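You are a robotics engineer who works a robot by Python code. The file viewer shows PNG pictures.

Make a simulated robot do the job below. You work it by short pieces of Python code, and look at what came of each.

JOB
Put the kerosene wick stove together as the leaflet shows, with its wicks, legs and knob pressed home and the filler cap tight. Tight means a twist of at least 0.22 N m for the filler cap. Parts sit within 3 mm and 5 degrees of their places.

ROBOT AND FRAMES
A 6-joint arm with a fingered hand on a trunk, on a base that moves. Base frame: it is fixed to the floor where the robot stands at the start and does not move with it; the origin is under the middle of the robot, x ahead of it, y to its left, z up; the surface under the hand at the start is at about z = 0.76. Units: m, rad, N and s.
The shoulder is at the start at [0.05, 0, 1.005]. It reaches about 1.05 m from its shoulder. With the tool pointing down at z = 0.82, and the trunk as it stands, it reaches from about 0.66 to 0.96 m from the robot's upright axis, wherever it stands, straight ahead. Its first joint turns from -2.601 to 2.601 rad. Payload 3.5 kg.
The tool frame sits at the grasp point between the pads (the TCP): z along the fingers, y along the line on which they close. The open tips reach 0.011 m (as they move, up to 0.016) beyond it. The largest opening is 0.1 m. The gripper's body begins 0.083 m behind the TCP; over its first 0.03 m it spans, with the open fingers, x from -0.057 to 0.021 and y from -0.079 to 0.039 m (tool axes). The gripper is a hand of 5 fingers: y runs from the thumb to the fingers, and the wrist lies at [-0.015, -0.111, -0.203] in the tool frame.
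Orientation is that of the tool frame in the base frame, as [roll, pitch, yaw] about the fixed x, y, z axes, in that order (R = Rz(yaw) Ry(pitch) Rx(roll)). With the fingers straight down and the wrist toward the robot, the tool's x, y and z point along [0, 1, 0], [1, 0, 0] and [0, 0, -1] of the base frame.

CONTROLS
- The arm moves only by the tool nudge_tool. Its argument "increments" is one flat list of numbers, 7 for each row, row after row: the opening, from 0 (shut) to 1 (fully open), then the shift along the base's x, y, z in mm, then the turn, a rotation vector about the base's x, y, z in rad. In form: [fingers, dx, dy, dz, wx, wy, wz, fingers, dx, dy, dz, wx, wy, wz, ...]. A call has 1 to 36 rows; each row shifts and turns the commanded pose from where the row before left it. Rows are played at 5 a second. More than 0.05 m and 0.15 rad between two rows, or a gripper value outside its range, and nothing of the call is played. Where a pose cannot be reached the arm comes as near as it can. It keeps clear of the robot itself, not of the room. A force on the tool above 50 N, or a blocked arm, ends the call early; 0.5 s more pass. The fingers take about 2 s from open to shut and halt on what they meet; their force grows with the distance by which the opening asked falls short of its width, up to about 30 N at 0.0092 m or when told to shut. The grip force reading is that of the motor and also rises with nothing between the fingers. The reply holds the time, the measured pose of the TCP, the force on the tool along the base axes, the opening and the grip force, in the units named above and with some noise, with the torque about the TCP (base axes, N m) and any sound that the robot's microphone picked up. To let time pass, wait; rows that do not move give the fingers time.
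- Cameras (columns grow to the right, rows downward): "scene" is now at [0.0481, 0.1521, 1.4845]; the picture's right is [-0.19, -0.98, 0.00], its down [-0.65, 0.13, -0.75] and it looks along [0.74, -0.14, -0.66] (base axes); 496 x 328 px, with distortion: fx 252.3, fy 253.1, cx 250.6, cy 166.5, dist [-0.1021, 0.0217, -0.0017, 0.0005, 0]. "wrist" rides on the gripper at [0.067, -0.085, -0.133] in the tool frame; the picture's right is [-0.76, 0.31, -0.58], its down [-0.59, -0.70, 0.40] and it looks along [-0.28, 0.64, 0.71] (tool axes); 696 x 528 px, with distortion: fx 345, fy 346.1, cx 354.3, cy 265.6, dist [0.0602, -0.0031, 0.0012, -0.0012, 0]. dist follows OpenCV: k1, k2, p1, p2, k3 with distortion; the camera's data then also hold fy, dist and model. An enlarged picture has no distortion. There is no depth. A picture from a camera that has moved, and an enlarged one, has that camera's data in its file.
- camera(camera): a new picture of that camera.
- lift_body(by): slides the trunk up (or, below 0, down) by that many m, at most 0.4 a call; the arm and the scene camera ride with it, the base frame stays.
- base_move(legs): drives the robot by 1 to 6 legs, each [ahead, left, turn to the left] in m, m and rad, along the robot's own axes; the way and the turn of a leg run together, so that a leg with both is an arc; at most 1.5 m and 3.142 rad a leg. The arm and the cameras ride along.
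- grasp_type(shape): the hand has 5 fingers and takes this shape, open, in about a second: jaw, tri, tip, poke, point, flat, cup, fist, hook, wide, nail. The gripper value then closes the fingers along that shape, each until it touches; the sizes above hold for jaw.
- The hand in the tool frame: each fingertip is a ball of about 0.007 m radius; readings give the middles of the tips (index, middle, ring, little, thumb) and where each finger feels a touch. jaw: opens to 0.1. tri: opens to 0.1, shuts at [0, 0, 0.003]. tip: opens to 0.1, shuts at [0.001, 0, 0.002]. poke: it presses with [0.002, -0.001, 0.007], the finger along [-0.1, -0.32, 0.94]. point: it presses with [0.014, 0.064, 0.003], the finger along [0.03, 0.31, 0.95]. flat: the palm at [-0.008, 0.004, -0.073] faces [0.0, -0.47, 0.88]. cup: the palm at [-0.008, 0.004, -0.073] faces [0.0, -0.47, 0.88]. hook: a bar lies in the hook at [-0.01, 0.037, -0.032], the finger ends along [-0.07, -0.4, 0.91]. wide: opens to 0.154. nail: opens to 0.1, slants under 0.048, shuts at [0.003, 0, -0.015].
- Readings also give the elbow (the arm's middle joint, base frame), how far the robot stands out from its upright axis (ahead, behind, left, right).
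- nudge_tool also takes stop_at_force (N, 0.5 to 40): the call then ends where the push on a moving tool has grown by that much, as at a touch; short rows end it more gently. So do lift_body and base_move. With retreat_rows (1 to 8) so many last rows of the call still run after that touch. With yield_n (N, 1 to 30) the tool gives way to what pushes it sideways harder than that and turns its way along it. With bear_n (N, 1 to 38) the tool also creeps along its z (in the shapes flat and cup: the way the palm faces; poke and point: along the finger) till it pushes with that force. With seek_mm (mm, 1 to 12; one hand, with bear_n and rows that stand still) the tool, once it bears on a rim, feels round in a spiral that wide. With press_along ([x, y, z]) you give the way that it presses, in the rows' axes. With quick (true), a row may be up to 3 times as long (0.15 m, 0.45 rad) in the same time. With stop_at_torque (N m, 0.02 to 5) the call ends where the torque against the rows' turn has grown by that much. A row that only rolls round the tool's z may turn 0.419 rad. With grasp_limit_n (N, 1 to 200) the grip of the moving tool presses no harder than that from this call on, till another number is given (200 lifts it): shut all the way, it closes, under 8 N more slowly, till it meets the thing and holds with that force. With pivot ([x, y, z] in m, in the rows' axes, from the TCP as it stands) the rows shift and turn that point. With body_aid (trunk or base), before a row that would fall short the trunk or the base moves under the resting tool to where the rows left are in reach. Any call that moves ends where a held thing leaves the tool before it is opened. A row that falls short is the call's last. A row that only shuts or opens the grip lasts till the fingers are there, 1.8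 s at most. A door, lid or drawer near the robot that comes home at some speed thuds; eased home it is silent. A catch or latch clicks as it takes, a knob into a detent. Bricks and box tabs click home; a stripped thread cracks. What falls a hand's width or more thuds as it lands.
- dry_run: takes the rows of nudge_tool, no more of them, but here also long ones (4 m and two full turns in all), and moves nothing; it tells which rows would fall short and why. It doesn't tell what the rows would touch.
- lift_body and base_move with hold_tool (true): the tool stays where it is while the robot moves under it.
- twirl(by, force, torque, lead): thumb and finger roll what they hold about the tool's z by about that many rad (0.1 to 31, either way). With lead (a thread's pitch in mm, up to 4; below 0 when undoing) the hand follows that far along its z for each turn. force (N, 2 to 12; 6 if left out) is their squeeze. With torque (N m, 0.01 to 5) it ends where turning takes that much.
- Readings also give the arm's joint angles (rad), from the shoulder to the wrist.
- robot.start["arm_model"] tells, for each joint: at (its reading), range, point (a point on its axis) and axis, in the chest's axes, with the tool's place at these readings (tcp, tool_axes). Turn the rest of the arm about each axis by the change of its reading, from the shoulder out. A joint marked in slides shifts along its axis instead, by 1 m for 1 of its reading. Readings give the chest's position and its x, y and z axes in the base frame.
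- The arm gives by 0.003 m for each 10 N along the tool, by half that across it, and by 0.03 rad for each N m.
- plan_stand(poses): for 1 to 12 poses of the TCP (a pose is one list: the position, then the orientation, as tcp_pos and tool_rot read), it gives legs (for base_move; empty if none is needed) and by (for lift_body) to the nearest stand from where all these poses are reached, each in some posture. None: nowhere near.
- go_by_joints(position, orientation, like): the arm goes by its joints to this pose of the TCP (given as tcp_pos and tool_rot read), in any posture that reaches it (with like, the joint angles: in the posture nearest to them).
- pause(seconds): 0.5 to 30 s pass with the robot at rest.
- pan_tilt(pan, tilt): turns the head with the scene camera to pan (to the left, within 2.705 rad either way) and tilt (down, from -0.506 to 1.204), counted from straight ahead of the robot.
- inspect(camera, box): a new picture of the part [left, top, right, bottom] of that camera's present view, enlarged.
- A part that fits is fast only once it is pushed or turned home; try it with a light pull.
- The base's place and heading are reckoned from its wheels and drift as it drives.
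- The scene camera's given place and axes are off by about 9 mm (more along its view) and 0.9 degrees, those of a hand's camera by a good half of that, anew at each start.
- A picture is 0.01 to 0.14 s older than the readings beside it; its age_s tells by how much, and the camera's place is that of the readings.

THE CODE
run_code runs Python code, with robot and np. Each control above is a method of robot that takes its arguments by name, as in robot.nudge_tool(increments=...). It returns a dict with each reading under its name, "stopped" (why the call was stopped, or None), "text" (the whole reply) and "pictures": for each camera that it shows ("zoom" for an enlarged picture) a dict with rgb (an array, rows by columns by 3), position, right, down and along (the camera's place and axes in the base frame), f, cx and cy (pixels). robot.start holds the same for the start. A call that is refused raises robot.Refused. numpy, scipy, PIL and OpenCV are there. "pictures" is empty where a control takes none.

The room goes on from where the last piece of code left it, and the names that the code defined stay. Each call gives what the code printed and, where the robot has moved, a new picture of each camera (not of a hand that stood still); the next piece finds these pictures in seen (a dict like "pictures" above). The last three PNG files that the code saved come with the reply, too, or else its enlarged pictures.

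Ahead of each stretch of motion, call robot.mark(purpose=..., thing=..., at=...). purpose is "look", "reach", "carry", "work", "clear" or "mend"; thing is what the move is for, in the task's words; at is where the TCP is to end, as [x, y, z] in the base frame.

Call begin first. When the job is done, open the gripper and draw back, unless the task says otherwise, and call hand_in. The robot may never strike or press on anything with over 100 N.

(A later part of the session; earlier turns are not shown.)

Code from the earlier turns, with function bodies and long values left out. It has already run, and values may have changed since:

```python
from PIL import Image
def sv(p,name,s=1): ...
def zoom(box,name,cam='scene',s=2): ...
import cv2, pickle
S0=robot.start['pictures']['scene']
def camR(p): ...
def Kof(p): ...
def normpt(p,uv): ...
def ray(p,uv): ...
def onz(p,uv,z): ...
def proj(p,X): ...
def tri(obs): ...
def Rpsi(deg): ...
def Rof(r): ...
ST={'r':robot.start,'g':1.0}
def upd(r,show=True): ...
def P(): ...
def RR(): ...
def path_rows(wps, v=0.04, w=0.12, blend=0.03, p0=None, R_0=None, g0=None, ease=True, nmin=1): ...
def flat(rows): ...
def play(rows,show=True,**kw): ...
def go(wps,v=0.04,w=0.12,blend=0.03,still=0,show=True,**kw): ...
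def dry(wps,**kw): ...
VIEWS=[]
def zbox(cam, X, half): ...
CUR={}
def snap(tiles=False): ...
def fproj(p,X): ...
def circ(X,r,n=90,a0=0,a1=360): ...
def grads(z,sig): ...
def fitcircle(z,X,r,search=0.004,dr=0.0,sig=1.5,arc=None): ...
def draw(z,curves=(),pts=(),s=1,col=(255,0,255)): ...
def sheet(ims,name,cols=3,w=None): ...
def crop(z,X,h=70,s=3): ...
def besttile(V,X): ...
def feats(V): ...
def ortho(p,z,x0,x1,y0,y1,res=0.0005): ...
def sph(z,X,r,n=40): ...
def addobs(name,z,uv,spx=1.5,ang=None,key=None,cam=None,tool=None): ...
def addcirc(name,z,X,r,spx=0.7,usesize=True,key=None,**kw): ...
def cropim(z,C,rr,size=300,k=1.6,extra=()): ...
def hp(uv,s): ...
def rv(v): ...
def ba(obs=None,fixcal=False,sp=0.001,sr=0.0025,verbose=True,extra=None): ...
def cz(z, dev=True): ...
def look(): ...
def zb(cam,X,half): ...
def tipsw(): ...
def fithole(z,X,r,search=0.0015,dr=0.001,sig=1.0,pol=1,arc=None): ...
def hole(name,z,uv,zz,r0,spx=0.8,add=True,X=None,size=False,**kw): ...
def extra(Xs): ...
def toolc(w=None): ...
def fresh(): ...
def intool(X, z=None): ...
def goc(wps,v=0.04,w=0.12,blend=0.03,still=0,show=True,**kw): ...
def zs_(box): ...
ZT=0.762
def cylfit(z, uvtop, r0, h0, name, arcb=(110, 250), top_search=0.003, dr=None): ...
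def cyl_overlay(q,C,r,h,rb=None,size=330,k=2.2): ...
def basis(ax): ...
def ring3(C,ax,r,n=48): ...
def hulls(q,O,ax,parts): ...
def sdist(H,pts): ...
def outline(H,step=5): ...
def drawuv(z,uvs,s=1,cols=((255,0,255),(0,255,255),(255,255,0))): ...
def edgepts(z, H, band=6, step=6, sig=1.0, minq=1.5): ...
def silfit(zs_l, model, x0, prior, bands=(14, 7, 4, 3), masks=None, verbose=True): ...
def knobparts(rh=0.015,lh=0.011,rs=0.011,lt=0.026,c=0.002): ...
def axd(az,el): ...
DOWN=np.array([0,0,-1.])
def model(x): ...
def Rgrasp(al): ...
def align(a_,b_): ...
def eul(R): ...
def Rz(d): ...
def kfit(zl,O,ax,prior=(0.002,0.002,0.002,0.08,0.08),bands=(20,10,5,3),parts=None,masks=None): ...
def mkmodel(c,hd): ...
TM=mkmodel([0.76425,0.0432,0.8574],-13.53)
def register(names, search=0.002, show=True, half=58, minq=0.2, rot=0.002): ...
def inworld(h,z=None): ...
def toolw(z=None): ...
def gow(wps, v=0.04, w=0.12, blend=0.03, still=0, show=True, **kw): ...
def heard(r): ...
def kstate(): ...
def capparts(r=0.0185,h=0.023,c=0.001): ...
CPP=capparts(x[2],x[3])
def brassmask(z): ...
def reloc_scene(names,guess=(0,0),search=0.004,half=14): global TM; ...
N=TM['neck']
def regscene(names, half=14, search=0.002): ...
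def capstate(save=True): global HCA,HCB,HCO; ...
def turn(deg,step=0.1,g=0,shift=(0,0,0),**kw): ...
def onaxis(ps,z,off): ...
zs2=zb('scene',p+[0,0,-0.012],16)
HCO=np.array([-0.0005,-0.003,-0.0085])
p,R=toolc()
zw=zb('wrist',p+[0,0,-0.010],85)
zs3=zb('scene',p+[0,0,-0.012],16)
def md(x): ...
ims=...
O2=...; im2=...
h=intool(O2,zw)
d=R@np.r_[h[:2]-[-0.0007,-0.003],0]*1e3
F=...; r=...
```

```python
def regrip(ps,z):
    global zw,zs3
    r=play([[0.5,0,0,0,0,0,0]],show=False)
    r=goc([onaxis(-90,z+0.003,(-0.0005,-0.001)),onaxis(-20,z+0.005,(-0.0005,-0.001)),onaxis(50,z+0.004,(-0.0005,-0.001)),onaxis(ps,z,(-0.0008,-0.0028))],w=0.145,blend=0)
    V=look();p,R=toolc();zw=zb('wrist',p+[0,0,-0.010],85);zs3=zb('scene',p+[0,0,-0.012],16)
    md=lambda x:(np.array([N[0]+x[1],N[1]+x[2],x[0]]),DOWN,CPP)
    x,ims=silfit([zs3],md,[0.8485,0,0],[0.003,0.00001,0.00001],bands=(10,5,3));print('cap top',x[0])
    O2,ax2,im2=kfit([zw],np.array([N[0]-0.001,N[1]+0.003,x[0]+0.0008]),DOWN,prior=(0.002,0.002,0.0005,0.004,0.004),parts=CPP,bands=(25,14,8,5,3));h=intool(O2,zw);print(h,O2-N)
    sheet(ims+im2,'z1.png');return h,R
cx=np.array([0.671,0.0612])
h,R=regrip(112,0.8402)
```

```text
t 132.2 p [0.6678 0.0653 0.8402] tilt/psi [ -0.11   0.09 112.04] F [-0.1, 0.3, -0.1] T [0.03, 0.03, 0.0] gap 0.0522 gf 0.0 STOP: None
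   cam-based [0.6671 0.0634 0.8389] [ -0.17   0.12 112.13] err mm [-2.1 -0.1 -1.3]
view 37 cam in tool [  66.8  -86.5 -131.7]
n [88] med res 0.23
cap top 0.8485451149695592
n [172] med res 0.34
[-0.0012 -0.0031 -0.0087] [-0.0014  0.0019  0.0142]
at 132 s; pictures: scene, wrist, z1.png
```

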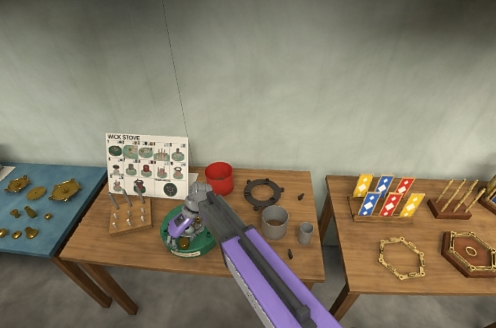

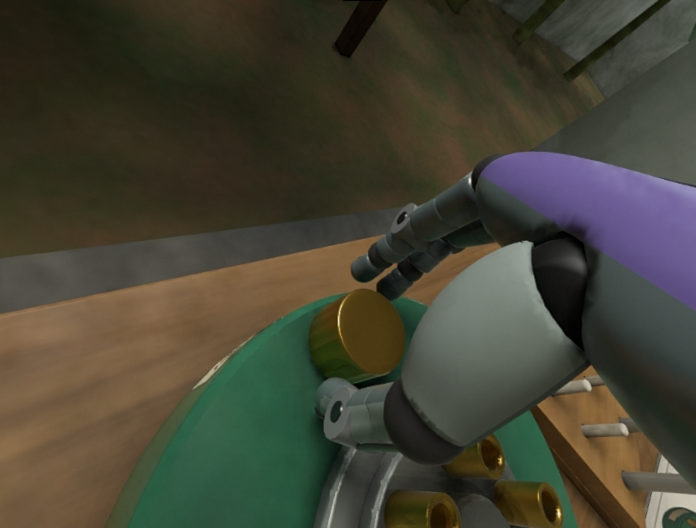

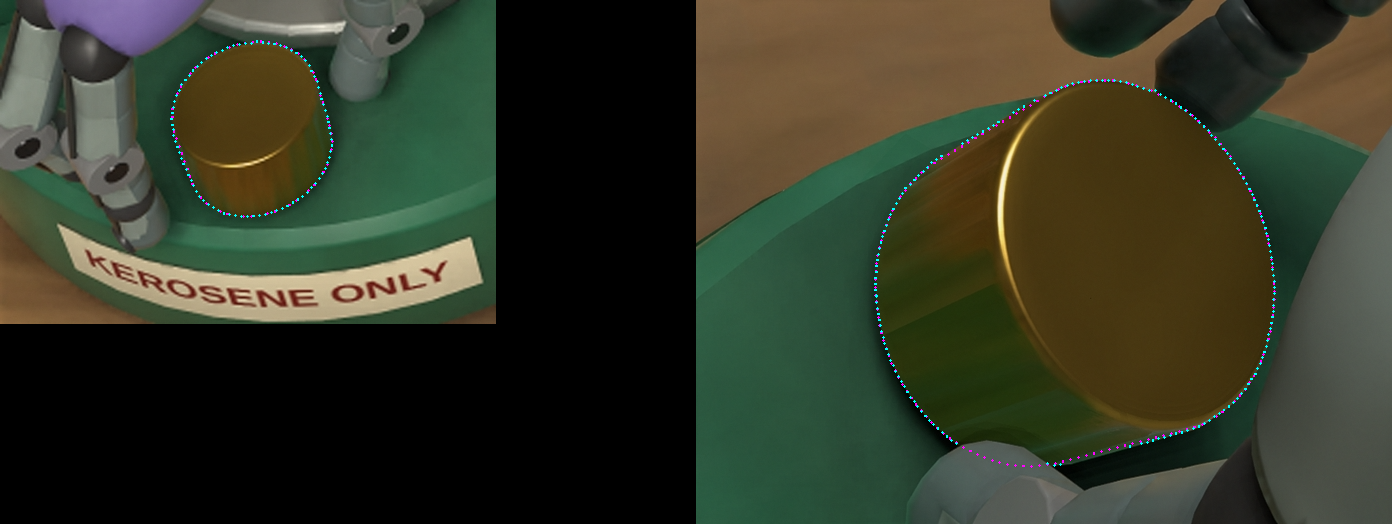

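```python
def stroke(h,R,tot):
    d=R@np.r_[h[:2]-[-0.0007,-0.003],0]*1e3
    r=play([[0.5,d[0],d[1],0,0,0,0],[0,0,0,0,0,0,0],[0,0,0,0,0,0,0],[0,0,0,0,0,0,0],[0,0,0,0,0,0,0]],grasp_limit_n=16);print(r.get('touch'),r.get('mean force'))
    for k in range(2):
        F=np.array(r['ft_force'])
        r=turn(tot/2,step=0.07,shift=(*np.clip(F[:2]*0.2,-1.5,1.5),0),bear_n=3,stop_at_torque=0.24)
        if r['stopped']: break
    return r
r=stroke(h,R,-236)
```

```text
t 134.5 p [0.6685 0.0666 0.839 ] tilt/psi [ -0.11   0.09 111.92] F [0.7, 0.2, 0.2] T [0.02, -0.01, 0.0] gap 0.0284 gf 11.4 STOP: None
[[0.0067, 0.014, 0.0041], [-0.0072, 0.0145, 0.0036], None, None, [0.0001, -0.022, 0.0028]] [0.12, 0.39, 0.36]
t 140.9 p [0.6724 0.0626 0.8379] tilt/psi [-0.06 -0.03 -5.55] F [3.5, -0.2, 3.4] T [0.0, -0.01, 0.06] gap 0.0254 gf 16.5 STOP: None
[[0.0083, 0.0183, 0.0043], [-0.0077, 0.0187, 0.0039]] [0.0007, -0.0266, 0.0034] [[0.007, 0.0146, 0.004], [-0.0066, 0.0156, 0.0036], None, None, [0.0007, -0.0212, 0.0024]] [] ["joints allow a turn about the tool's z of: [2.269, -3.491]"]
t 147.3 p [0.6686 0.0599 0.8376] tilt/psi [   0.     -0.09 -123.63] F [-1.9, -0.2, 2.8] T [0.05, -0.01, 0.06] gap 0.0267 gf 15.7 STOP: None
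[[0.009, 0.0168, 0.0043], [-0.0094, 0.0184, 0.0035]] [-0.0007, -0.0268, 0.003] [[0.0073, 0.0141, 0.0042], [-0.0072, 0.0143, 0.0041], None, None, [0.0003, -0.022, 0.0031]] [] ["joints allow a turn about the tool's z of: [0.175, -5.585]"]
at 147 s; pictures: scene, wrist
```

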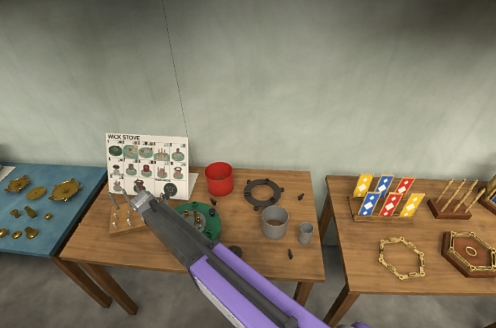

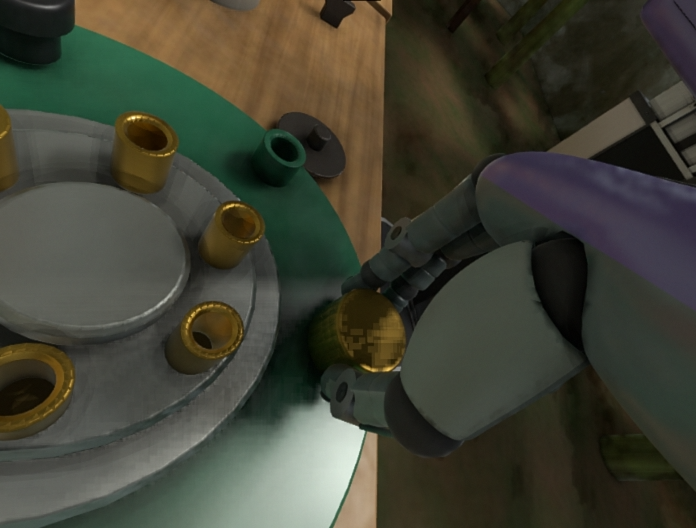

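```python
h,R=regrip(112,0.8395)
```

```text
t 155.5 p [0.6663 0.0642 0.8381] tilt/psi [  0.11   0.32 111.64] F [-0.5, 0.4, 0.2] T [-0.01, -0.03, -0.02] gap 0.0523 gf 0.1 STOP: None
   cam-based [0.6675 0.0635 0.8414] [  0.01   0.46 111.6 ] err mm [-1.7  0.   1.9]
view 38 cam in tool [  64.9  -85.7 -136.4]
n [88] med res 0.25
cap top 0.8475026677514593
n [175] med res 0.37
[-0.0014 -0.003  -0.008 ] [-0.001   0.0022  0.0159]
at 156 s; pictures: scene, wrist, z1.png
```

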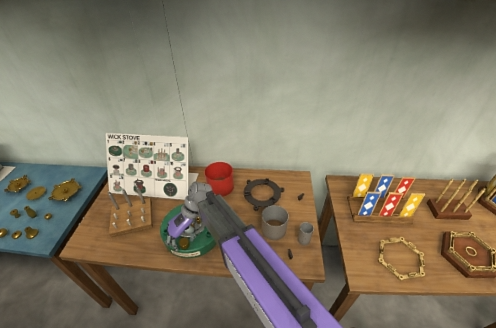

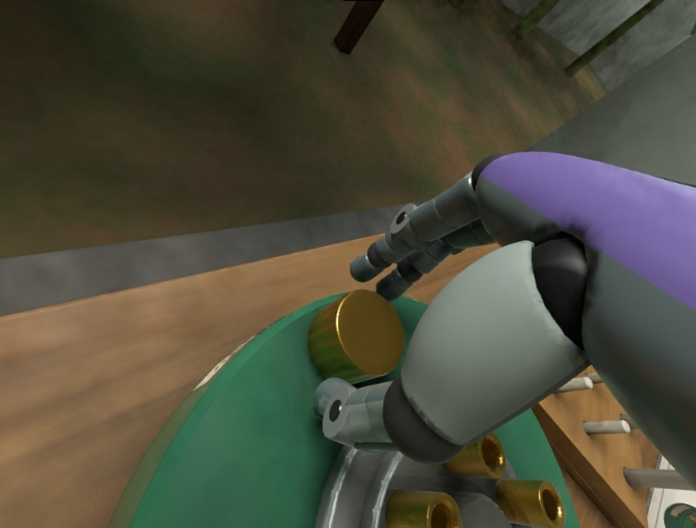

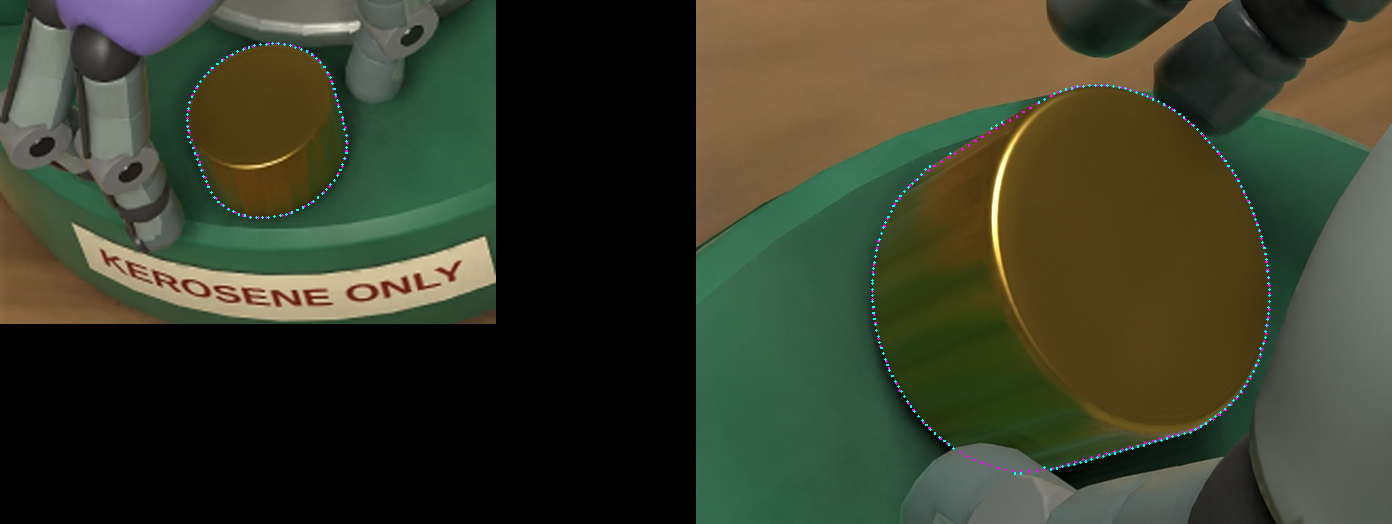

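```python
r=stroke(h,R,-236)
```

```text
t 157.6 p [0.6675 0.0654 0.8395] tilt/psi [  0.23   0.32 111.52] F [0.0, 1.1, 0.0] T [-0.02, 0.02, -0.02] gap 0.0291 gf 15.6 STOP: None
[[0.0075, 0.0141, 0.0034], [-0.0073, 0.0152, 0.0039], None, None, [0.0002, -0.0214, 0.0018]] [-0.09, 0.55, 0.3]
t 164.0 p [0.6716 0.0625 0.8379] tilt/psi [ 0.23  0.21 -6.06] F [0.1, -0.4, 2.6] T [0.04, 0.0, 0.04] gap 0.0285 gf 16.1 STOP: None
[[0.0099, 0.0179, 0.0042], [-0.0105, 0.0186, 0.0041]] [-0.0005, -0.0256, 0.0025] [[0.0083, 0.0146, 0.0033], [-0.0077, 0.0146, 0.0044], None, None, [-0.0004, -0.0215, 0.0034]] [] ["joints allow a turn about the tool's z of: [2.269, -3.491]"]
t 170.5 p [0.6706 0.061  0.838 ] tilt/psi [  0.29   0.09 -89.77] F [-0.2, -0.1, 0.3] T [0.02, -0.03, 0.24] gap 0.0279 gf 16.2 STOP: stopped in row 22: the torque grew by the amount asked; the commanded pose is now the measured one
[[0.0083, 0.0182, 0.0035], [-0.0092, 0.019, 0.0036]] [-0.0012, -0.026, 0.0032] [[0.007, 0.0135, 0.0038], [-0.0085, 0.0152, 0.0034], None, None, [-0.001, -0.0213, 0.0022]] [] ["joints allow a turn about the tool's z of: [0.873, -5.061]"]
at 170 s; pictures: scene, wrist
```

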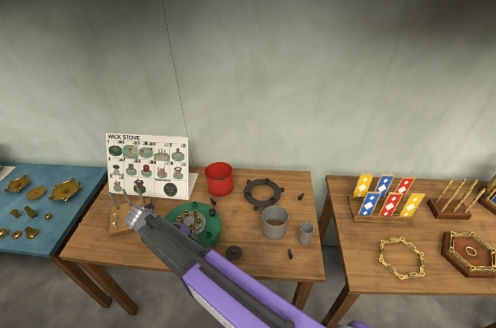

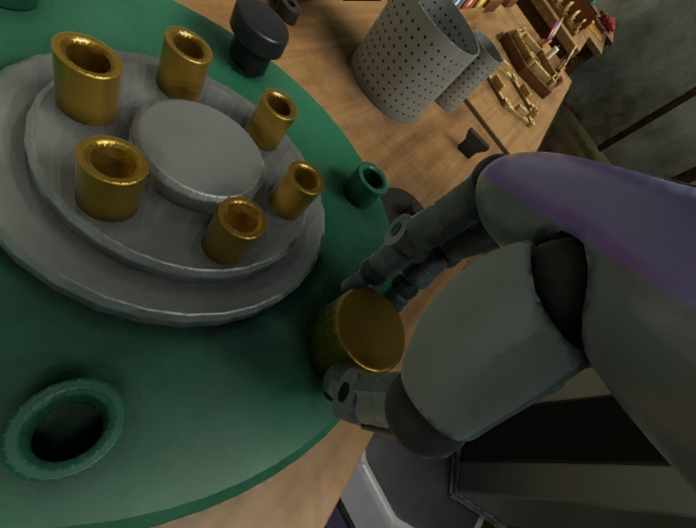

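```python
V=look();ims=register(['t1','t2','t3','t4','t5','sockR'],minq=0.1,search=0.004,rot=0.02);print(regscene(['sockF','sockR'])*1e3)
for k in range(4):
    p,R=fresh();piv=R@np.array([HCO[0],HCO[1],0.004])
    r=play([[0,0,0,0,0,0,-0.02],[0,0,0,0,0,0,-0.01],[0,0,0,0,0,0,0],[0,0,0,0,0,0,0]],pivot=[float(v) for v in piv]);print(heard(r),r.get('touch'))
    if r['wrist_torque'][2]>=0.30: break
V=look();ims=register(['t1','t2','t3','t4','t5','sockR'],minq=0.1,search=0.004,rot=0.02);print(regscene(['sockF','sockR'])*1e3);sheet(ims,'z1.png',6)
```

```text
view 39 cam in tool [  66.6  -83.  -132.8]
reg 39 [-1.22 -2.3  -0.65 -2.31 -3.94  1.48] [('t1', np.float64(0.27)), ('t2', np.float64(0.18)), ('t3', np.float64(0.25)), ('t4', np.float64(0.14)), ('sockR', np.float64(0.33))] res mm [ 0.06 -0.06 -0.01  0.06 -0.07 -0.06  0.05  0.09 -0.02 -0.03]
[[-0.1195 -0.2454  0.    ]
 [ 0.2442 -0.0213  0.    ]]
t 171.3 p [0.6703 0.0609 0.838 ] tilt/psi [  0.34  -0.03 -91.38] F [2.7, -0.4, 0.7] T [0.01, 0.0, 0.29] gap 0.0279 gf 15.9 STOP: None
[] [[0.0077, 0.0136, 0.0028], [-0.009, 0.0138, 0.0044], None, None, [0.0005, -0.0211, 0.0036]]
t 172.2 p [0.6702 0.061  0.8378] tilt/psi [  0.34   0.03 -92.98] F [2.0, -0.8, 2.8] T [0.03, -0.02, 0.29] gap 0.0279 gf 16.1 STOP: None
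[] [[0.0072, 0.0135, 0.004], [-0.0084, 0.0134, 0.0038], None, None, [-0.0006, -0.0213, 0.0032]]
t 173.1 p [0.6686 0.0603 0.8377] tilt/psi [  0.34   0.03 -94.7 ] F [2.4, -0.2, 0.3] T [0.01, -0.02, 0.33] gap 0.0281 gf 15.5 STOP: None
[] [[0.0071, 0.0138, 0.0045], [-0.0079, 0.0146, 0.0043], None, None, [0.0002, -0.0213, 0.0027]]
view 40 cam in tool [  68.4  -84.7 -132.1]
reg 40 [-1.38 -2.75  0.06 -3.47 -3.86  0.18] [('t1', np.float64(0.28)), ('t2', np.float64(0.17)), ('t3', np.float64(0.26)), ('t4', np.float64(0.13)), ('sockR', np.float64(0.33))] res mm [-0.   -0.13  0.05  0.19 -0.06 -0.12  0.08  0.11 -0.04 -0.05]
[[-0.219  -0.2255  0.    ]
 [ 0.2098  0.0272  0.    ]]
at 173 s; pictures: scene, wrist, z1.png
```

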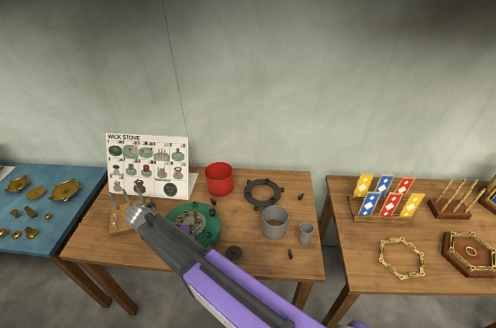

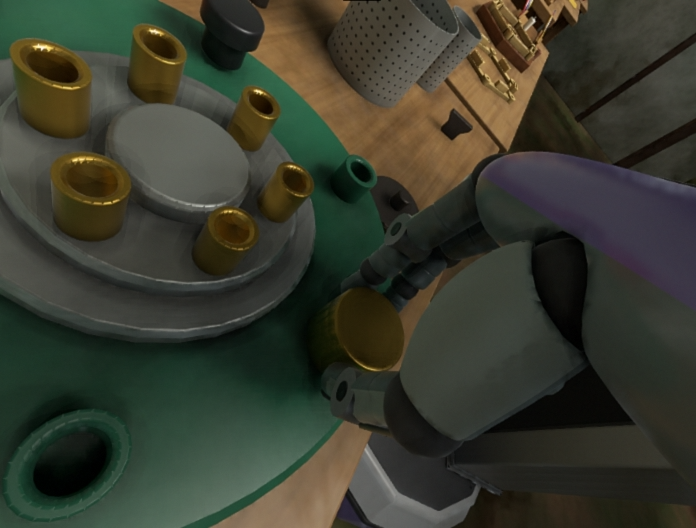

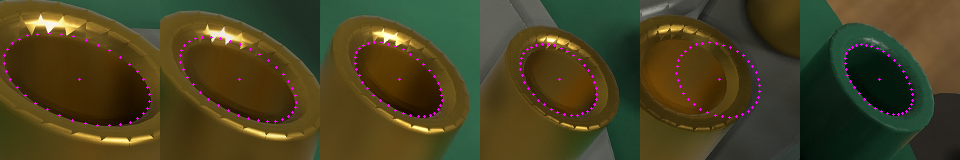

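```python
robot.mark(purpose='clear',thing='filler cap',at=[0.70,0.02,0.93])
r=play([[0.5,0,0,0,0,0,0]])
p,R=fresh()
r=goc([(p+[0,0,0.04],-85,0.5),([0.69,0.03,0.925],-50,0.5),([0.70,-0.01,0.94],-15,0.5)],w=0.14)
V=look()
RK1=zs_([100,180,162,240]);sv(RK1,'z1.png',2)
z=zb('scene',TM['c'],34);sv(z,'z2.png',1.5)
```

```text
t 174.9 p [0.6681 0.0604 0.8377] tilt/psi [  0.29  -0.09 -95.16] F [0.9, 0.0, 0.6] T [0.0, 0.02, 0.0] gap 0.0509 gf 0.0 STOP: None
t 177.8 p [ 0.6994 -0.0083  0.9414] tilt/psi [  0.17   0.21 -15.  ] F [0.3, 0.0, 0.4] T [0.03, 0.0, 0.01] gap 0.0509 gf 0.1 STOP: None
   cam-based [ 0.701  -0.0083  0.9427] [  0.02   0.21 -15.  ] err mm [1.  1.7 2.7]
view 41 cam in tool [  66.3  -83.5 -134.1]
at 178 s; pictures: scene, wrist, z1.png, z2.png
```

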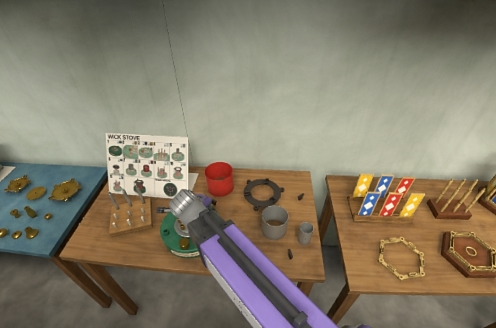

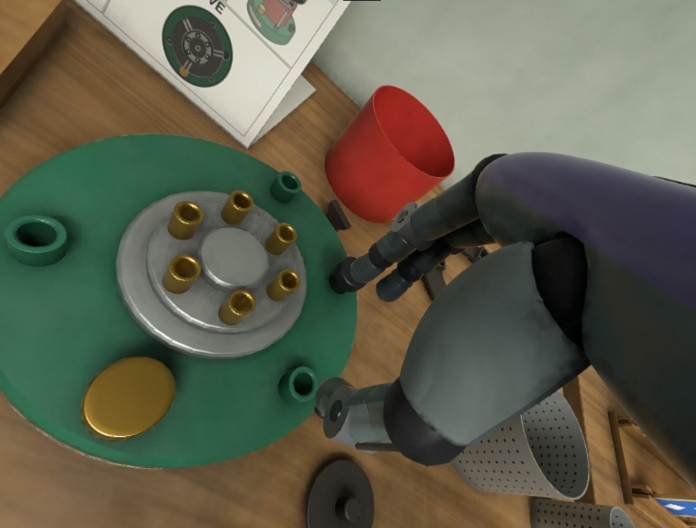

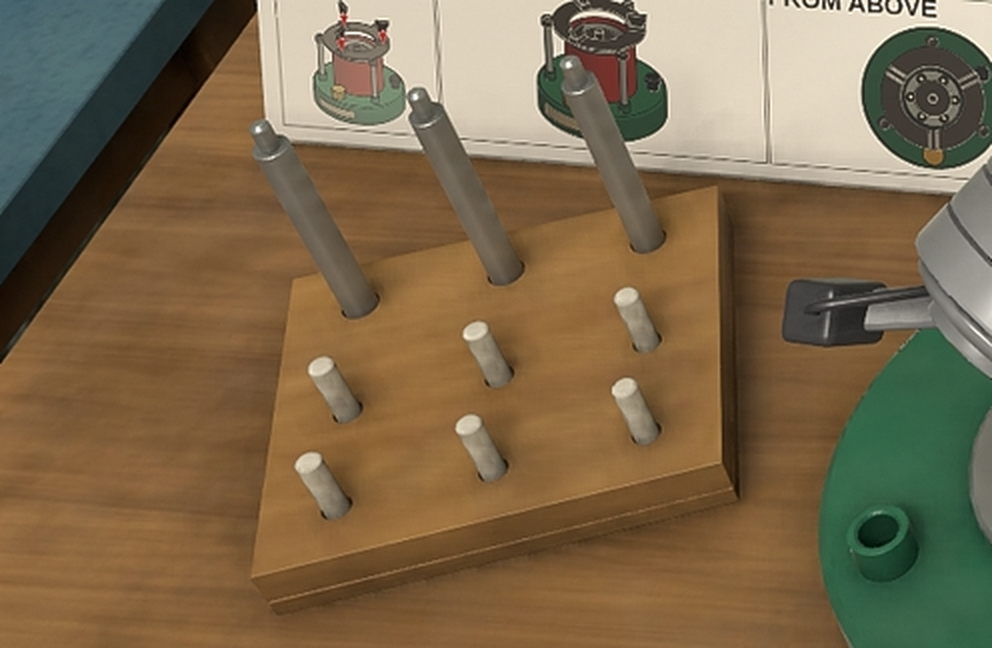

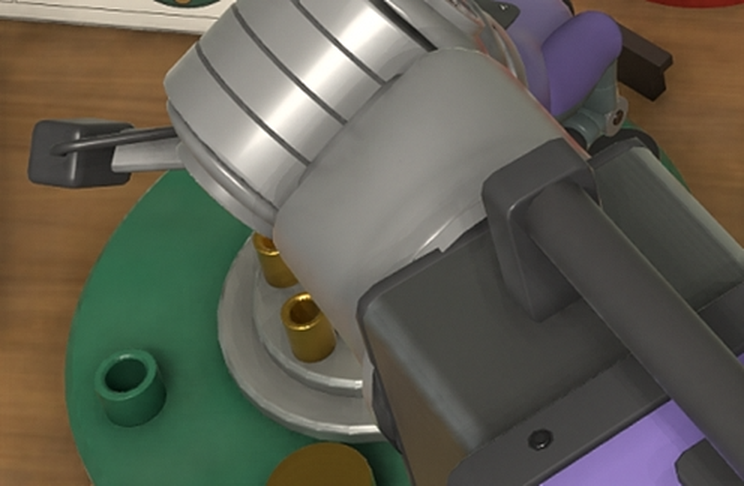

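```python
q=cz(RK1)
def height(q,base,uv):
    o,d=ray(q,uv);t=((base[:2]-o[:2])@d[:2])/(d[:2]@d[:2]);X=o+t*d;return X[2],np.linalg.norm(X[:2]-base[:2])
for bt,tp in [((275,613),(252,576)),((739,499),(722,463))]:
    B=onz(q,hp(bt,2),ZT);print(B,height(q,B,hp(tp,2)))
ZR=0.788
RH={}
for n,bt,tp in [('w0',(644,431),(625,387)),('w1',(492,468),(469,425)),('w2',(336,505),(308,462)),('w3',(646,339),(627,297)),('w4',(498,374),(475,331)),('w5',(346,410),(321,367)),('l0',(647,240),(569,62)),('l1',(505,272),(417,94)),('l2',(360,304),(260,127))]:
    B=onz(q,hp(bt,2),ZR);RH[n]=B;print(n,B,height(q,B,hp(tp,2)))
for uv in [(252,576),(722,463),(718,186),(293,280)]: print('corner',onz(q,hp(uv,2),ZR))
d=RH['w0']-RH['w2'];print(np.degrees(np.arctan2(d[1],d[0])),np.linalg.norm(d)/2);d=RH['l1']-RH['w1'];print(np.degrees(np.arctan2(d[1],d[0])),np.linalg.norm(d)/2)
print('leaflet foot',onz(q,hp((268,143),2),ZT),onz(q,hp((940,190),2),ZT))
qq=cz(CUR['scene']);B=onz(qq,(111,196),ZT);print(B,[ (onz(qq,(105,133),zz)).round(3) for zz in (0.95,1.0,1.03)])
print(tri([(cz(S0),(146,86)),(cz(VIEWS[25]['scene']),(155,119))]),tri([(cz(S0),(235,89)),(cz(VIEWS[25]['scene']),(238,123))]))
```

```text
[0.8052 0.3855 0.762 ] (np.float64(0.7874883091647866), np.float64(0.0006443582155398409))
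[0.8236 0.2077 0.762 ] (np.float64(0.7874243005472925), np.float64(0.00028632371986132854))
w0 [0.8462 0.241  0.788 ] (np.float64(0.817171525939051), np.float64(0.0006452006790471974))
w1 [0.8396 0.2999 0.788 ] (np.float64(0.8169201743854461), np.float64(0.00018854369770864032))
w2 [0.8336 0.3589 0.788 ] (np.float64(0.817473192488293), np.float64(0.00031118981646990955))
w3 [0.8959 0.2458 0.788 ] (np.float64(0.816160532990181), np.float64(7.400198226579293e-05))
w4 [0.8893 0.3051 0.788 ] (np.float64(0.8170239222698241), np.float64(0.0001352697878865654))
w5 [0.8826 0.3644 0.788 ] (np.float64(0.81679630615275), np.float64(0.00020376459179009563))
l0 [0.9534 0.2517 0.788 ] (np.float64(0.9013184867351051), np.float64(6.984398479781692e-05))
l1 [0.947  0.3108 0.788 ] (np.float64(0.9010889762034168), np.float64(0.00039837663069416306))
l2 [0.941  0.3698 0.788 ] (np.float64(0.9007297607049884), np.float64(5.017996154550891e-05))
corner [0.8052 0.3847 0.788 ]
corner [0.8231 0.2078 0.788 ]
corner [0.9801 0.2238 0.788 ]
corner [0.9611 0.4012 0.788 ]
-83.91841122060676 0.05926900481952714
5.7848652273898225 0.053945605772877915
leaflet foot [1.077  0.4451 0.762 ] [0.9817 0.1311 0.762 ]
[1.0552 0.4327 0.762 ] [array([1.344, 0.457, 0.95 ]), array([1.259, 0.419, 1.   ]), array([1.208, 0.397, 1.03 ])]
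(array([1.2473, 0.4189, 1.0066]), [0.0003, 0.0003]) (array([1.1245, 0.0037, 1.0022]), [0.0038, 0.0038])
at 178 s; pictures: none, as the robot has not moved
```

```python
robot.mark(purpose='reach',thing='wick',at=[0.846,0.241,0.812])
r=upd(robot.base_move(legs=[[0.007,0.227,0]]));print(r['robot x, y, heading'],r['stopped'])
r=upd(robot.grasp_type(shape='tip'));ST['g']=1.0
V=look()
```

```text
t 179.8 p [0.7107 0.216  0.9409] tilt/psi [ -0.06   0.21 -15.46] F [0.0, 0.0, 0.3] T [0.03, 0.02, -0.06] gap 0.0509 gf 0.0 STOP: None
[0.0837, -0.0052, -0.009] None
t 180.7 p [0.7107 0.2155 0.941 ] tilt/psi [ -0.06   0.21 -15.46] F [0.0, 0.2, 0.4] T [-0.03, 0.03, -0.03] gap 0.0997 gf 0.0 STOP: None
view 42 cam in tool [  66.6  -84.3 -133.6]
at 181 s; pictures: scene, wrist
```

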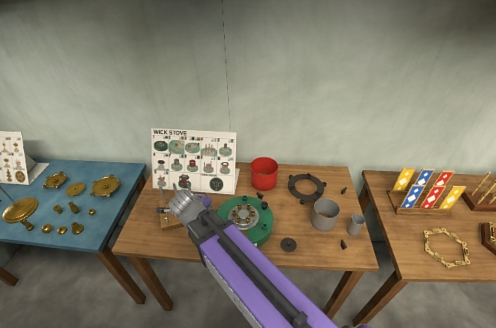

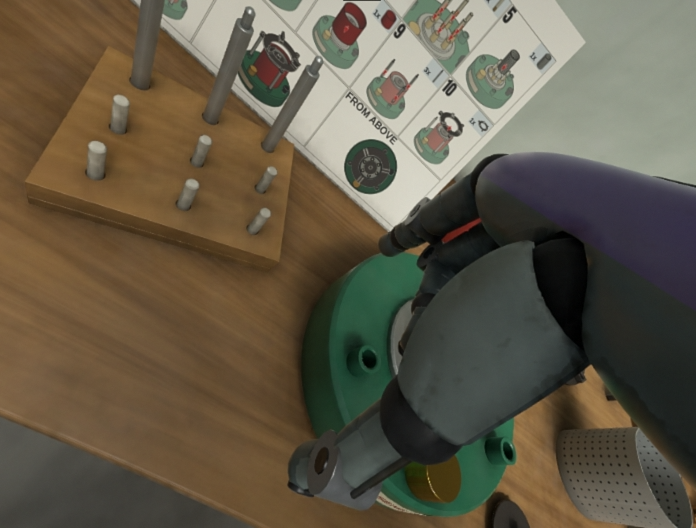

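```python
TM1=TM
ims=reloc_scene(['t0','t1','t2','t3','t4','t5','sockF','sockR'],guess=(0.0,0.0),search=0.009);sheet(ims,'z1.png',9)
def xf(X,A,B):
    X=np.array(X,float);return Rz(B['hd']-A['hd'])@(X-A['c'])+B['c']
for n in RH: RH[n]=xf(RH[n],TM1,TM)
print(TM['c'],TM['hd'])
def wickparts(L=0.0295,r=0.0047,c=0.001): return [[(0,r-c),(c,r),(L,r)]]
ims=[];WK={}
for i in range(6):
    n='w%d'%i;O0=np.r_[RH[n][:2],0.817];z=zb('wrist',O0-[0,0,0.012],58);q=cz(z)
    H=hulls(q,O0,DOWN,wickparts());u,v=fproj(q,O0-[0,0,0.012])[0]
    ims.append(drawuv(q,[outline(H,8)]).crop((u-160,v-160,u+160,v+160)))
sheet(ims,'z2.png',3)
```

```text
shift [0.7341 1.0909] turn -0.16394623472221678 res [ 0.04 -0.22  0.07 -0.09 -0.06  0.11 -0.03  0.12 -0.06  0.04 -0.09 -0.25  0.1   0.07  0.02  0.14]
[0.7679 0.0365 0.8574] -13.989368079714145
at 181 s; pictures: z1.png, z2.png
```

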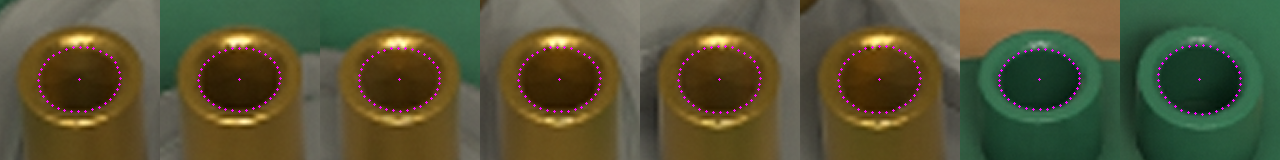

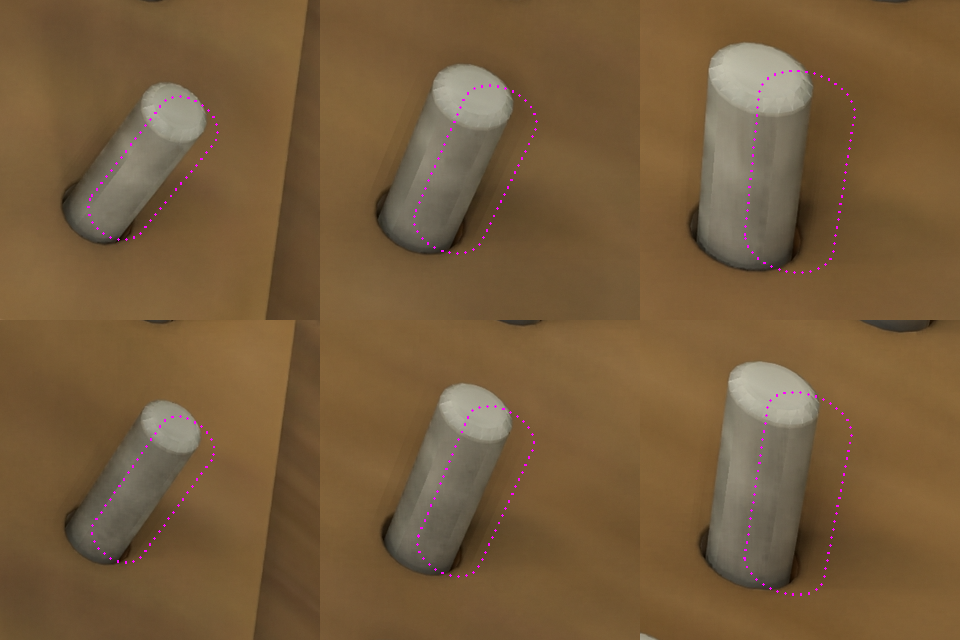

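```python
ZR=0.7875;ims=[];WZ={}
for i in range(6):
    n='w%d'%i;B0=np.r_[RH[n][:2]+[-0.0015,0.0035],ZR];z=zb('wrist',B0+[0,0,0.015],58);WZ[n]=z;q=cz(z)
    md=lambda x:(np.array([x[0],x[1],ZR+x[2]]),DOWN,wickparts(x[2],x[3]))
    x,im=silfit([z],md,[B0[0],B0[1],0.031,0.005],[0.003,0.003,0.002,0.0004],bands=(22,12,6,3),verbose=False);print(n,x,(x[:2]-RH[n][:2])*1e3)
    WK[n]=np.array([x[0],x[1],ZR+x[2]]);u,v=fproj(q,B0+[0,0,0.015])[0];ims.append(im[0].crop((u-160,v-160,u+160,v+160)))
sheet(ims,'z2.png',3)
z=zb('wrist',TM['sockL'],58);q=cz(z);C,rr,s=fithole(q,TM['sockL'],0.0073,search=0.005,dr=0.0003,sig=1.5);print('sockL',(C-TM['sockL'])*1e3,s)
z=zb('wrist',TM['sockR'],58);q=cz(z);C,rr,s=fithole(q,TM['sockR'],0.0073,search=0.005,dr=0.0003,sig=1.5);print('sockR',(C-TM['sockR'])*1e3,s)
```

```text
w0 [0.8453 0.2453 0.0335 0.0049] [-2.1838  3.3522]
w1 [0.8389 0.3046 0.0337 0.0049] [-2.1828  3.7696]
w2 [0.8329 0.3639 0.0334 0.0049] [-2.3579  4.1255]
w3 [0.8948 0.2503 0.0332 0.0049] [-2.4183  3.8184]
w4 [0.8885 0.3097 0.0333 0.0049] [-2.3086  3.9048]
w5 [0.8823 0.369  0.0332 0.0049] [-1.9385  3.8557]
sockL [-0.1253  2.9724  0.    ] 0.37061884450140564
sockR [-0.2187  0.12    0.    ] 0.37524074684004405
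at 181 s; pictures: z2.png
```

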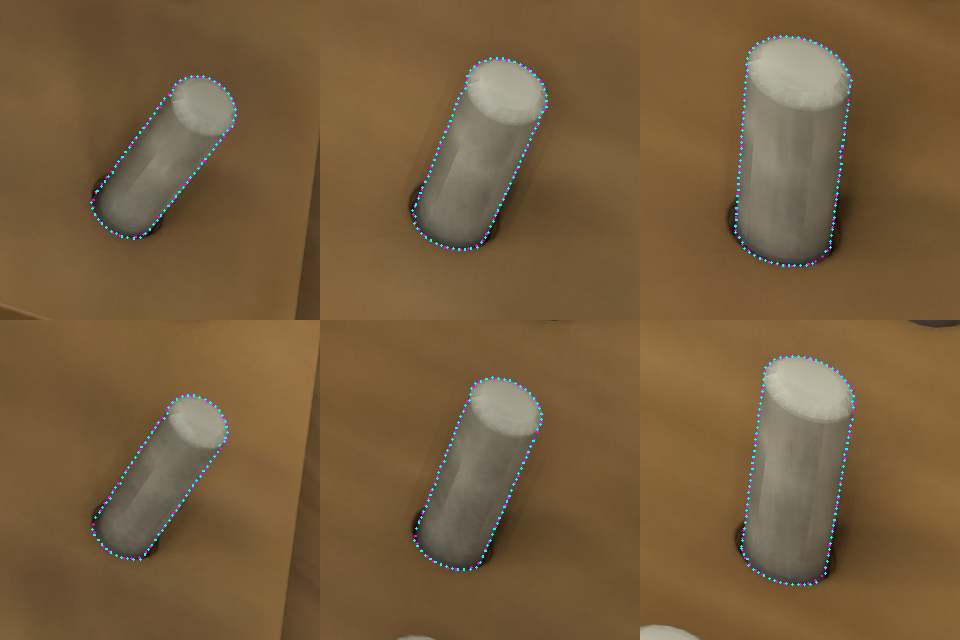

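```python
WT=0.8195
for n in WK: WK[n]=np.r_[WK[n][:2]+[0.001,-0.0003],WT]
def wick_reach(n,ps,via=()):
    W=WK[n];R=Rpsi(ps);t=W+[0,0,-0.010]-R@[0.0003,-0.002,0.003]
    robot.mark(purpose='reach',thing='wick',at=[float(v) for v in t])
    return goc(list(via)+[(t+[0,0,0.045],ps,0.27),(t+[0,0,0.02],ps,0.27),(t,ps,0.27)],v=0.035,blend=0.02,still=1)
def wick_see(n):
    V=look();p,R=toolc();W=WK[n];z=zb('wrist',W-[0,0,0.014],75)
    md=lambda x:(np.array([x[0],x[1],x[2]]),DOWN,[[(0,0.0039),(0.001,0.0049),(0.0322+0.0011,0.0049)]])
    x,im=silfit([z],md,[p[0],p[1],WT],[0.002,0.002,0.0008],bands=(30,18,9,4),verbose=True)
    h=intool(x,z);print(n,x,'in hand',h*1e3);return h,im[0],z
r=wick_reach('w0',35,via=[([0.80,0.235,0.90],15,0.4)])
print(r['fingertips'])
h,im,zw=wick_see('w0');im.save('z1.png');sv(zw,'z2.png')
```

```text
t 183.7 p [0.8465 0.2455 0.8121] tilt/psi [ 0.17 -0.03 35.02] F [0.2, 0.0, -0.1] T [0.02, 0.01, 0.02] gap 0.0245 gf 0.1 STOP: None
   cam-based [0.8472 0.2459 0.8112] [ 0.13 -0.05 35.01] err mm [-0.9  0.1 -1.3]
[[-0.0006, 0.0211, 0.0033], [-0.0089, -0.0115, -0.032], [-0.0233, -0.0176, -0.0407], [-0.0325, -0.0164, -0.0498], [-0.0003, -0.0208, 0.0032]]
view 43 cam in tool [  65.5  -84.2 -132.1]
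n [112] med res 0.55
w0 [0.8455 0.245  0.8211] in hand [ 0.2344 -1.9454 -9.8572]
at 184 s; pictures: scene, wrist, z1.png, z2.png
```

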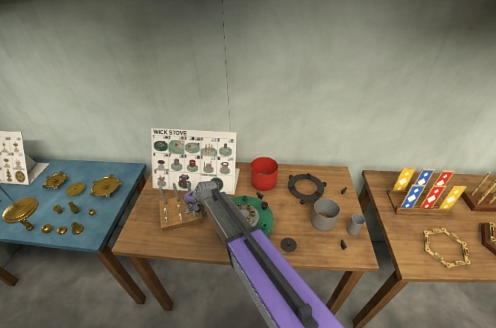

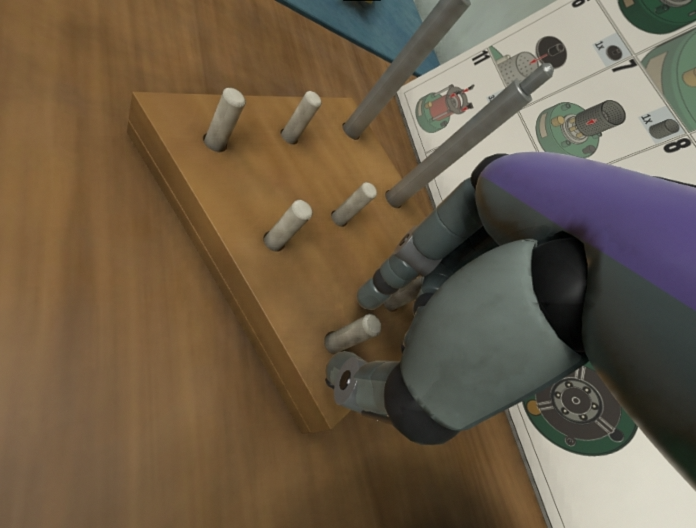

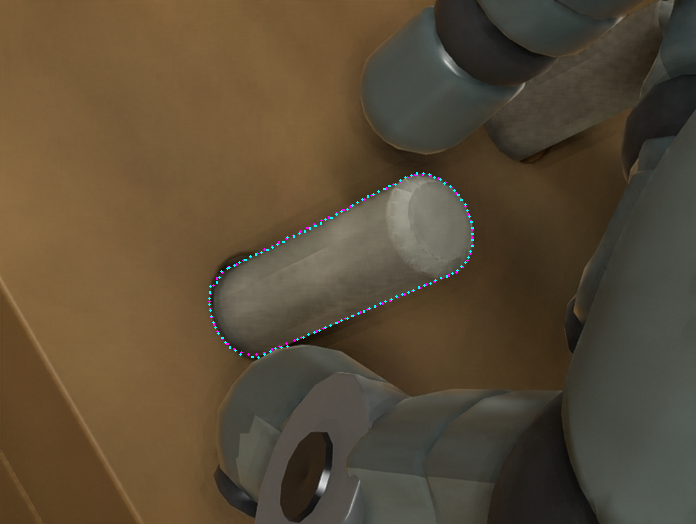

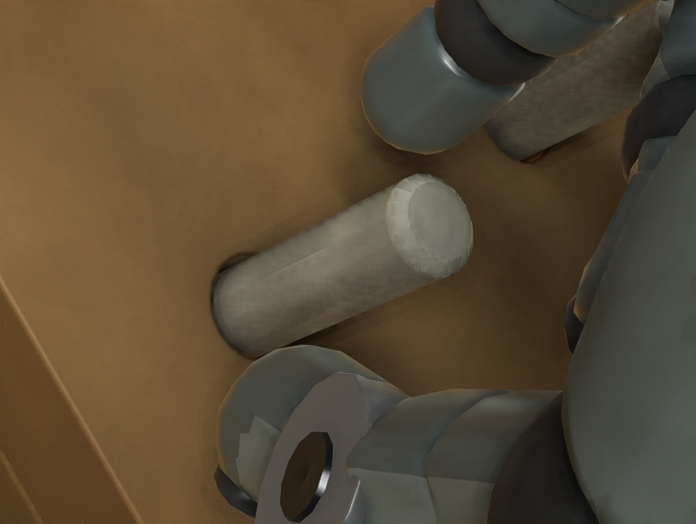

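```python
def wick_grab(h,lim=14):
    p,R=toolc();d=R@np.r_[h[:2]-[0.0,-0.0018],0]*1e3
    rows=[[0.27,d[0],d[1],0,0,0,0]] if abs(h[0])>0.0007 or abs(h[1]+0.0018)>0.0015 else []
    r=play(rows+[[0,0,0,0,0,0,0]]*3,grasp_limit_n=lim);print(r['fingertips'][0],r['fingertips'][4],r.get('touch'),r.get('mean force'));return r
r=wick_grab(h)
V=look();p,R=toolc();z=zb('wrist',p+[0,0,-0.008],75);i1=Image.fromarray(z['rgb'])
robot.mark(purpose='carry',thing='wick',at=[float(TM['t2'][0]),float(TM['t2'][1]),0.88])
r=play([[0,0,0,3,0,0,0],[0,0,0,7,0,0,0],[0,0,0,10,0,0,0],[0,0,0,10,0,0,0],[0,0,0,6,0,0,0]],stop_at_force=8);print(r['fingertips'][0],r['fingertips'][4],r.get('touch'))
V=look();p,R=toolc();WW=zb('wrist',p+[0,0,-0.016],75);WS=zb('scene',p+[0,0,-0.016],16)
sheet([i1,Image.fromarray(WW['rgb'])],'z1.png');sv(WS,'z2.png',1.5)
```

```text
t 186.6 p [0.8461 0.2458 0.8104] tilt/psi [ 0.17  0.09 35.02] F [-1.1, -1.3, 0.4] T [-0.06, -0.01, -0.01] gap 0.0141 gf 13.7 STOP: None
[0.001, 0.0119, 0.0031] [-0.0002, -0.0066, 0.0021] [[-0.001, 0.0076, 0.0017], None, None, None, [0.001, -0.0022, 0.0034]] [-0.84, -0.3, 0.12]
view 44 cam in tool [  65.2  -84.8 -133.6]
t 188.8 p [0.8467 0.2463 0.8482] tilt/psi [ 0.17 -0.03 35.02] F [0.2, 0.1, 0.7] T [0.0, -0.01, 0.0] gap 0.0056 gf 8.1 STOP: None
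[0.0012, 0.0124, 0.003] [0.0006, -0.0069, 0.0027] [[-0.0006, 0.0082, 0.0028], None, None, None, [0.0009, -0.0021, 0.0033]]
view 45 cam in tool [  65.5  -85.5 -133. ]
at 189 s; pictures: scene, wrist, z1.png, z2.png
```

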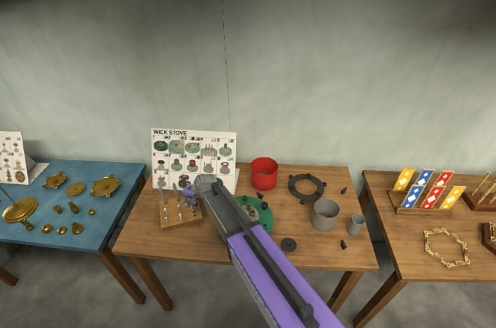

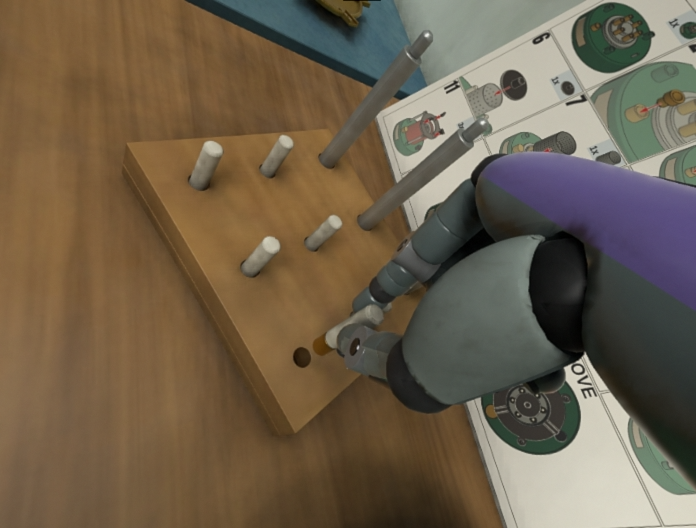

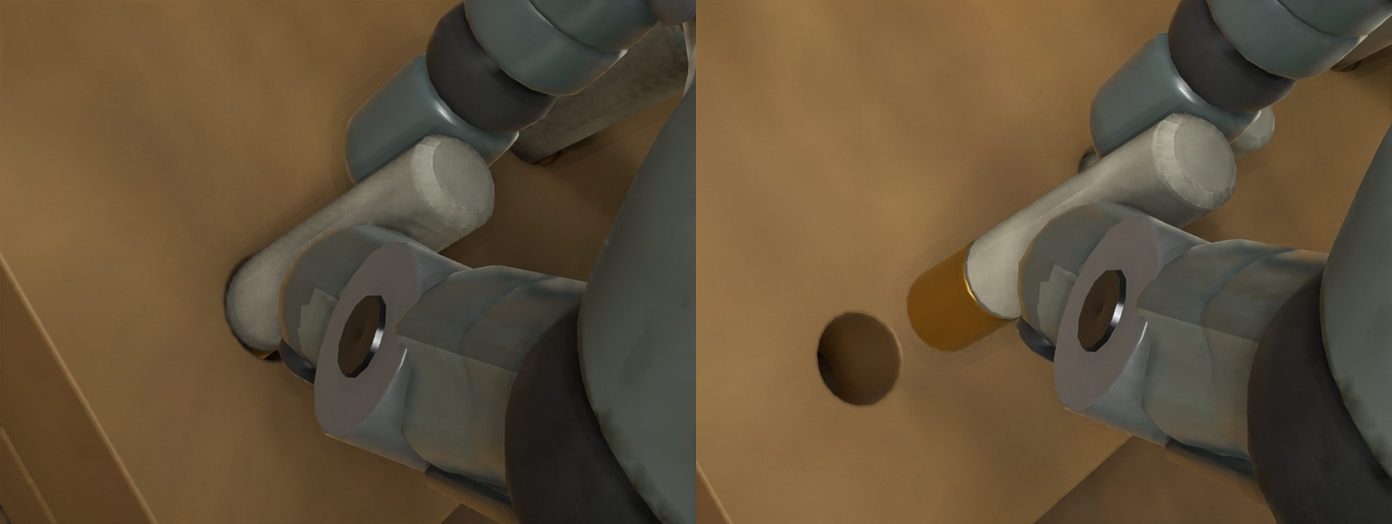

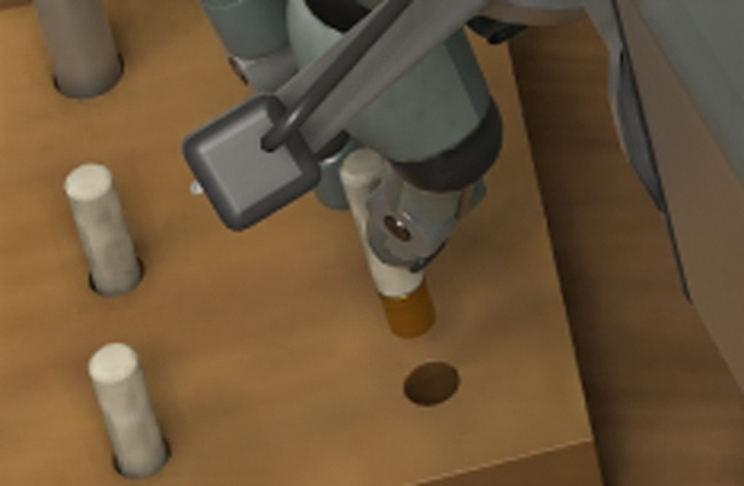

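```python
from matplotlib.path import Path as MPath
```

```text
Traceback (most recent call last):
  File "code78", line 2, in <module>
    from matplotlib.path import Path as MPath
ModuleNotFoundError: No module named 'matplotlib'
at 189 s; pictures: none, as the robot has not moved
```

```python
THP=normpt(WW,np.array([(1012,330),(1012,260),(1045,212),(1095,196),(1150,205),(1215,238),(1392,238),(1392,524),(1040,524),(1035,370)])-[696,0]).astype(np.float32)
def notthumb(z,poly=None):
    poly=THP if poly is None else poly
    return lambda e: np.array([cv2.pointPolygonTest(poly,(float(a_),float(b_)),False)<0 for a_,b_ in normpt(z,e)])
def wparts(L=0.052,r=0.0049,rf=0.005,lf=0.014): return [[(0,r-0.0012),(0.0012,r),(L-lf,r)],[(L-lf,rf),(L-0.0005,rf),(L,rf-0.0005)]]
p,R=toolw()
def md(x):
    d=R@np.array([x[3],x[4],1.]);d/=np.linalg.norm(d);Pn=p+R@np.array([x[0],x[1],0.003]);O=Pn-d*x[2];pp=wparts(x[5],x[6],x[7])
    return [(O,d,pp),(O+[x[8],x[9],0],d,pp)]
x,ims=silfit([WW,WS],md,[0.0003,0.003,0.012,0,-0.1,0.051,0.0049,0.005,0.002,-0.003],[0.0004,0.0005,0.002,0.06,0.06,0.002,0.0002,0.0002,0.003,0.003],bands=(16,8,4,3),masks=[notthumb(WW),lambda e:(e[:,1]>185)|(e[:,1]<118)]);print(x)
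sheet([ims[0],ims[1].resize((800,523))],'z1.png')
# rack hole as a check
q=cz(WW);C,rr,s=fithole(q,onz(q,(163,358),ZR),0.006,search=0.001,dr=0.0008);print(C,rr,WK['w0'])
```

```text
n [97, 28] med res 0.28
[ 0.0004  0.003   0.0128 -0.0013 -0.1016  0.051   0.0049  0.0048  0.0016 -0.0031]
[0.8481 0.2444 0.7875] 0.00576659381820554 [0.8463 0.245  0.8195]
at 189 s; pictures: z1.png
```

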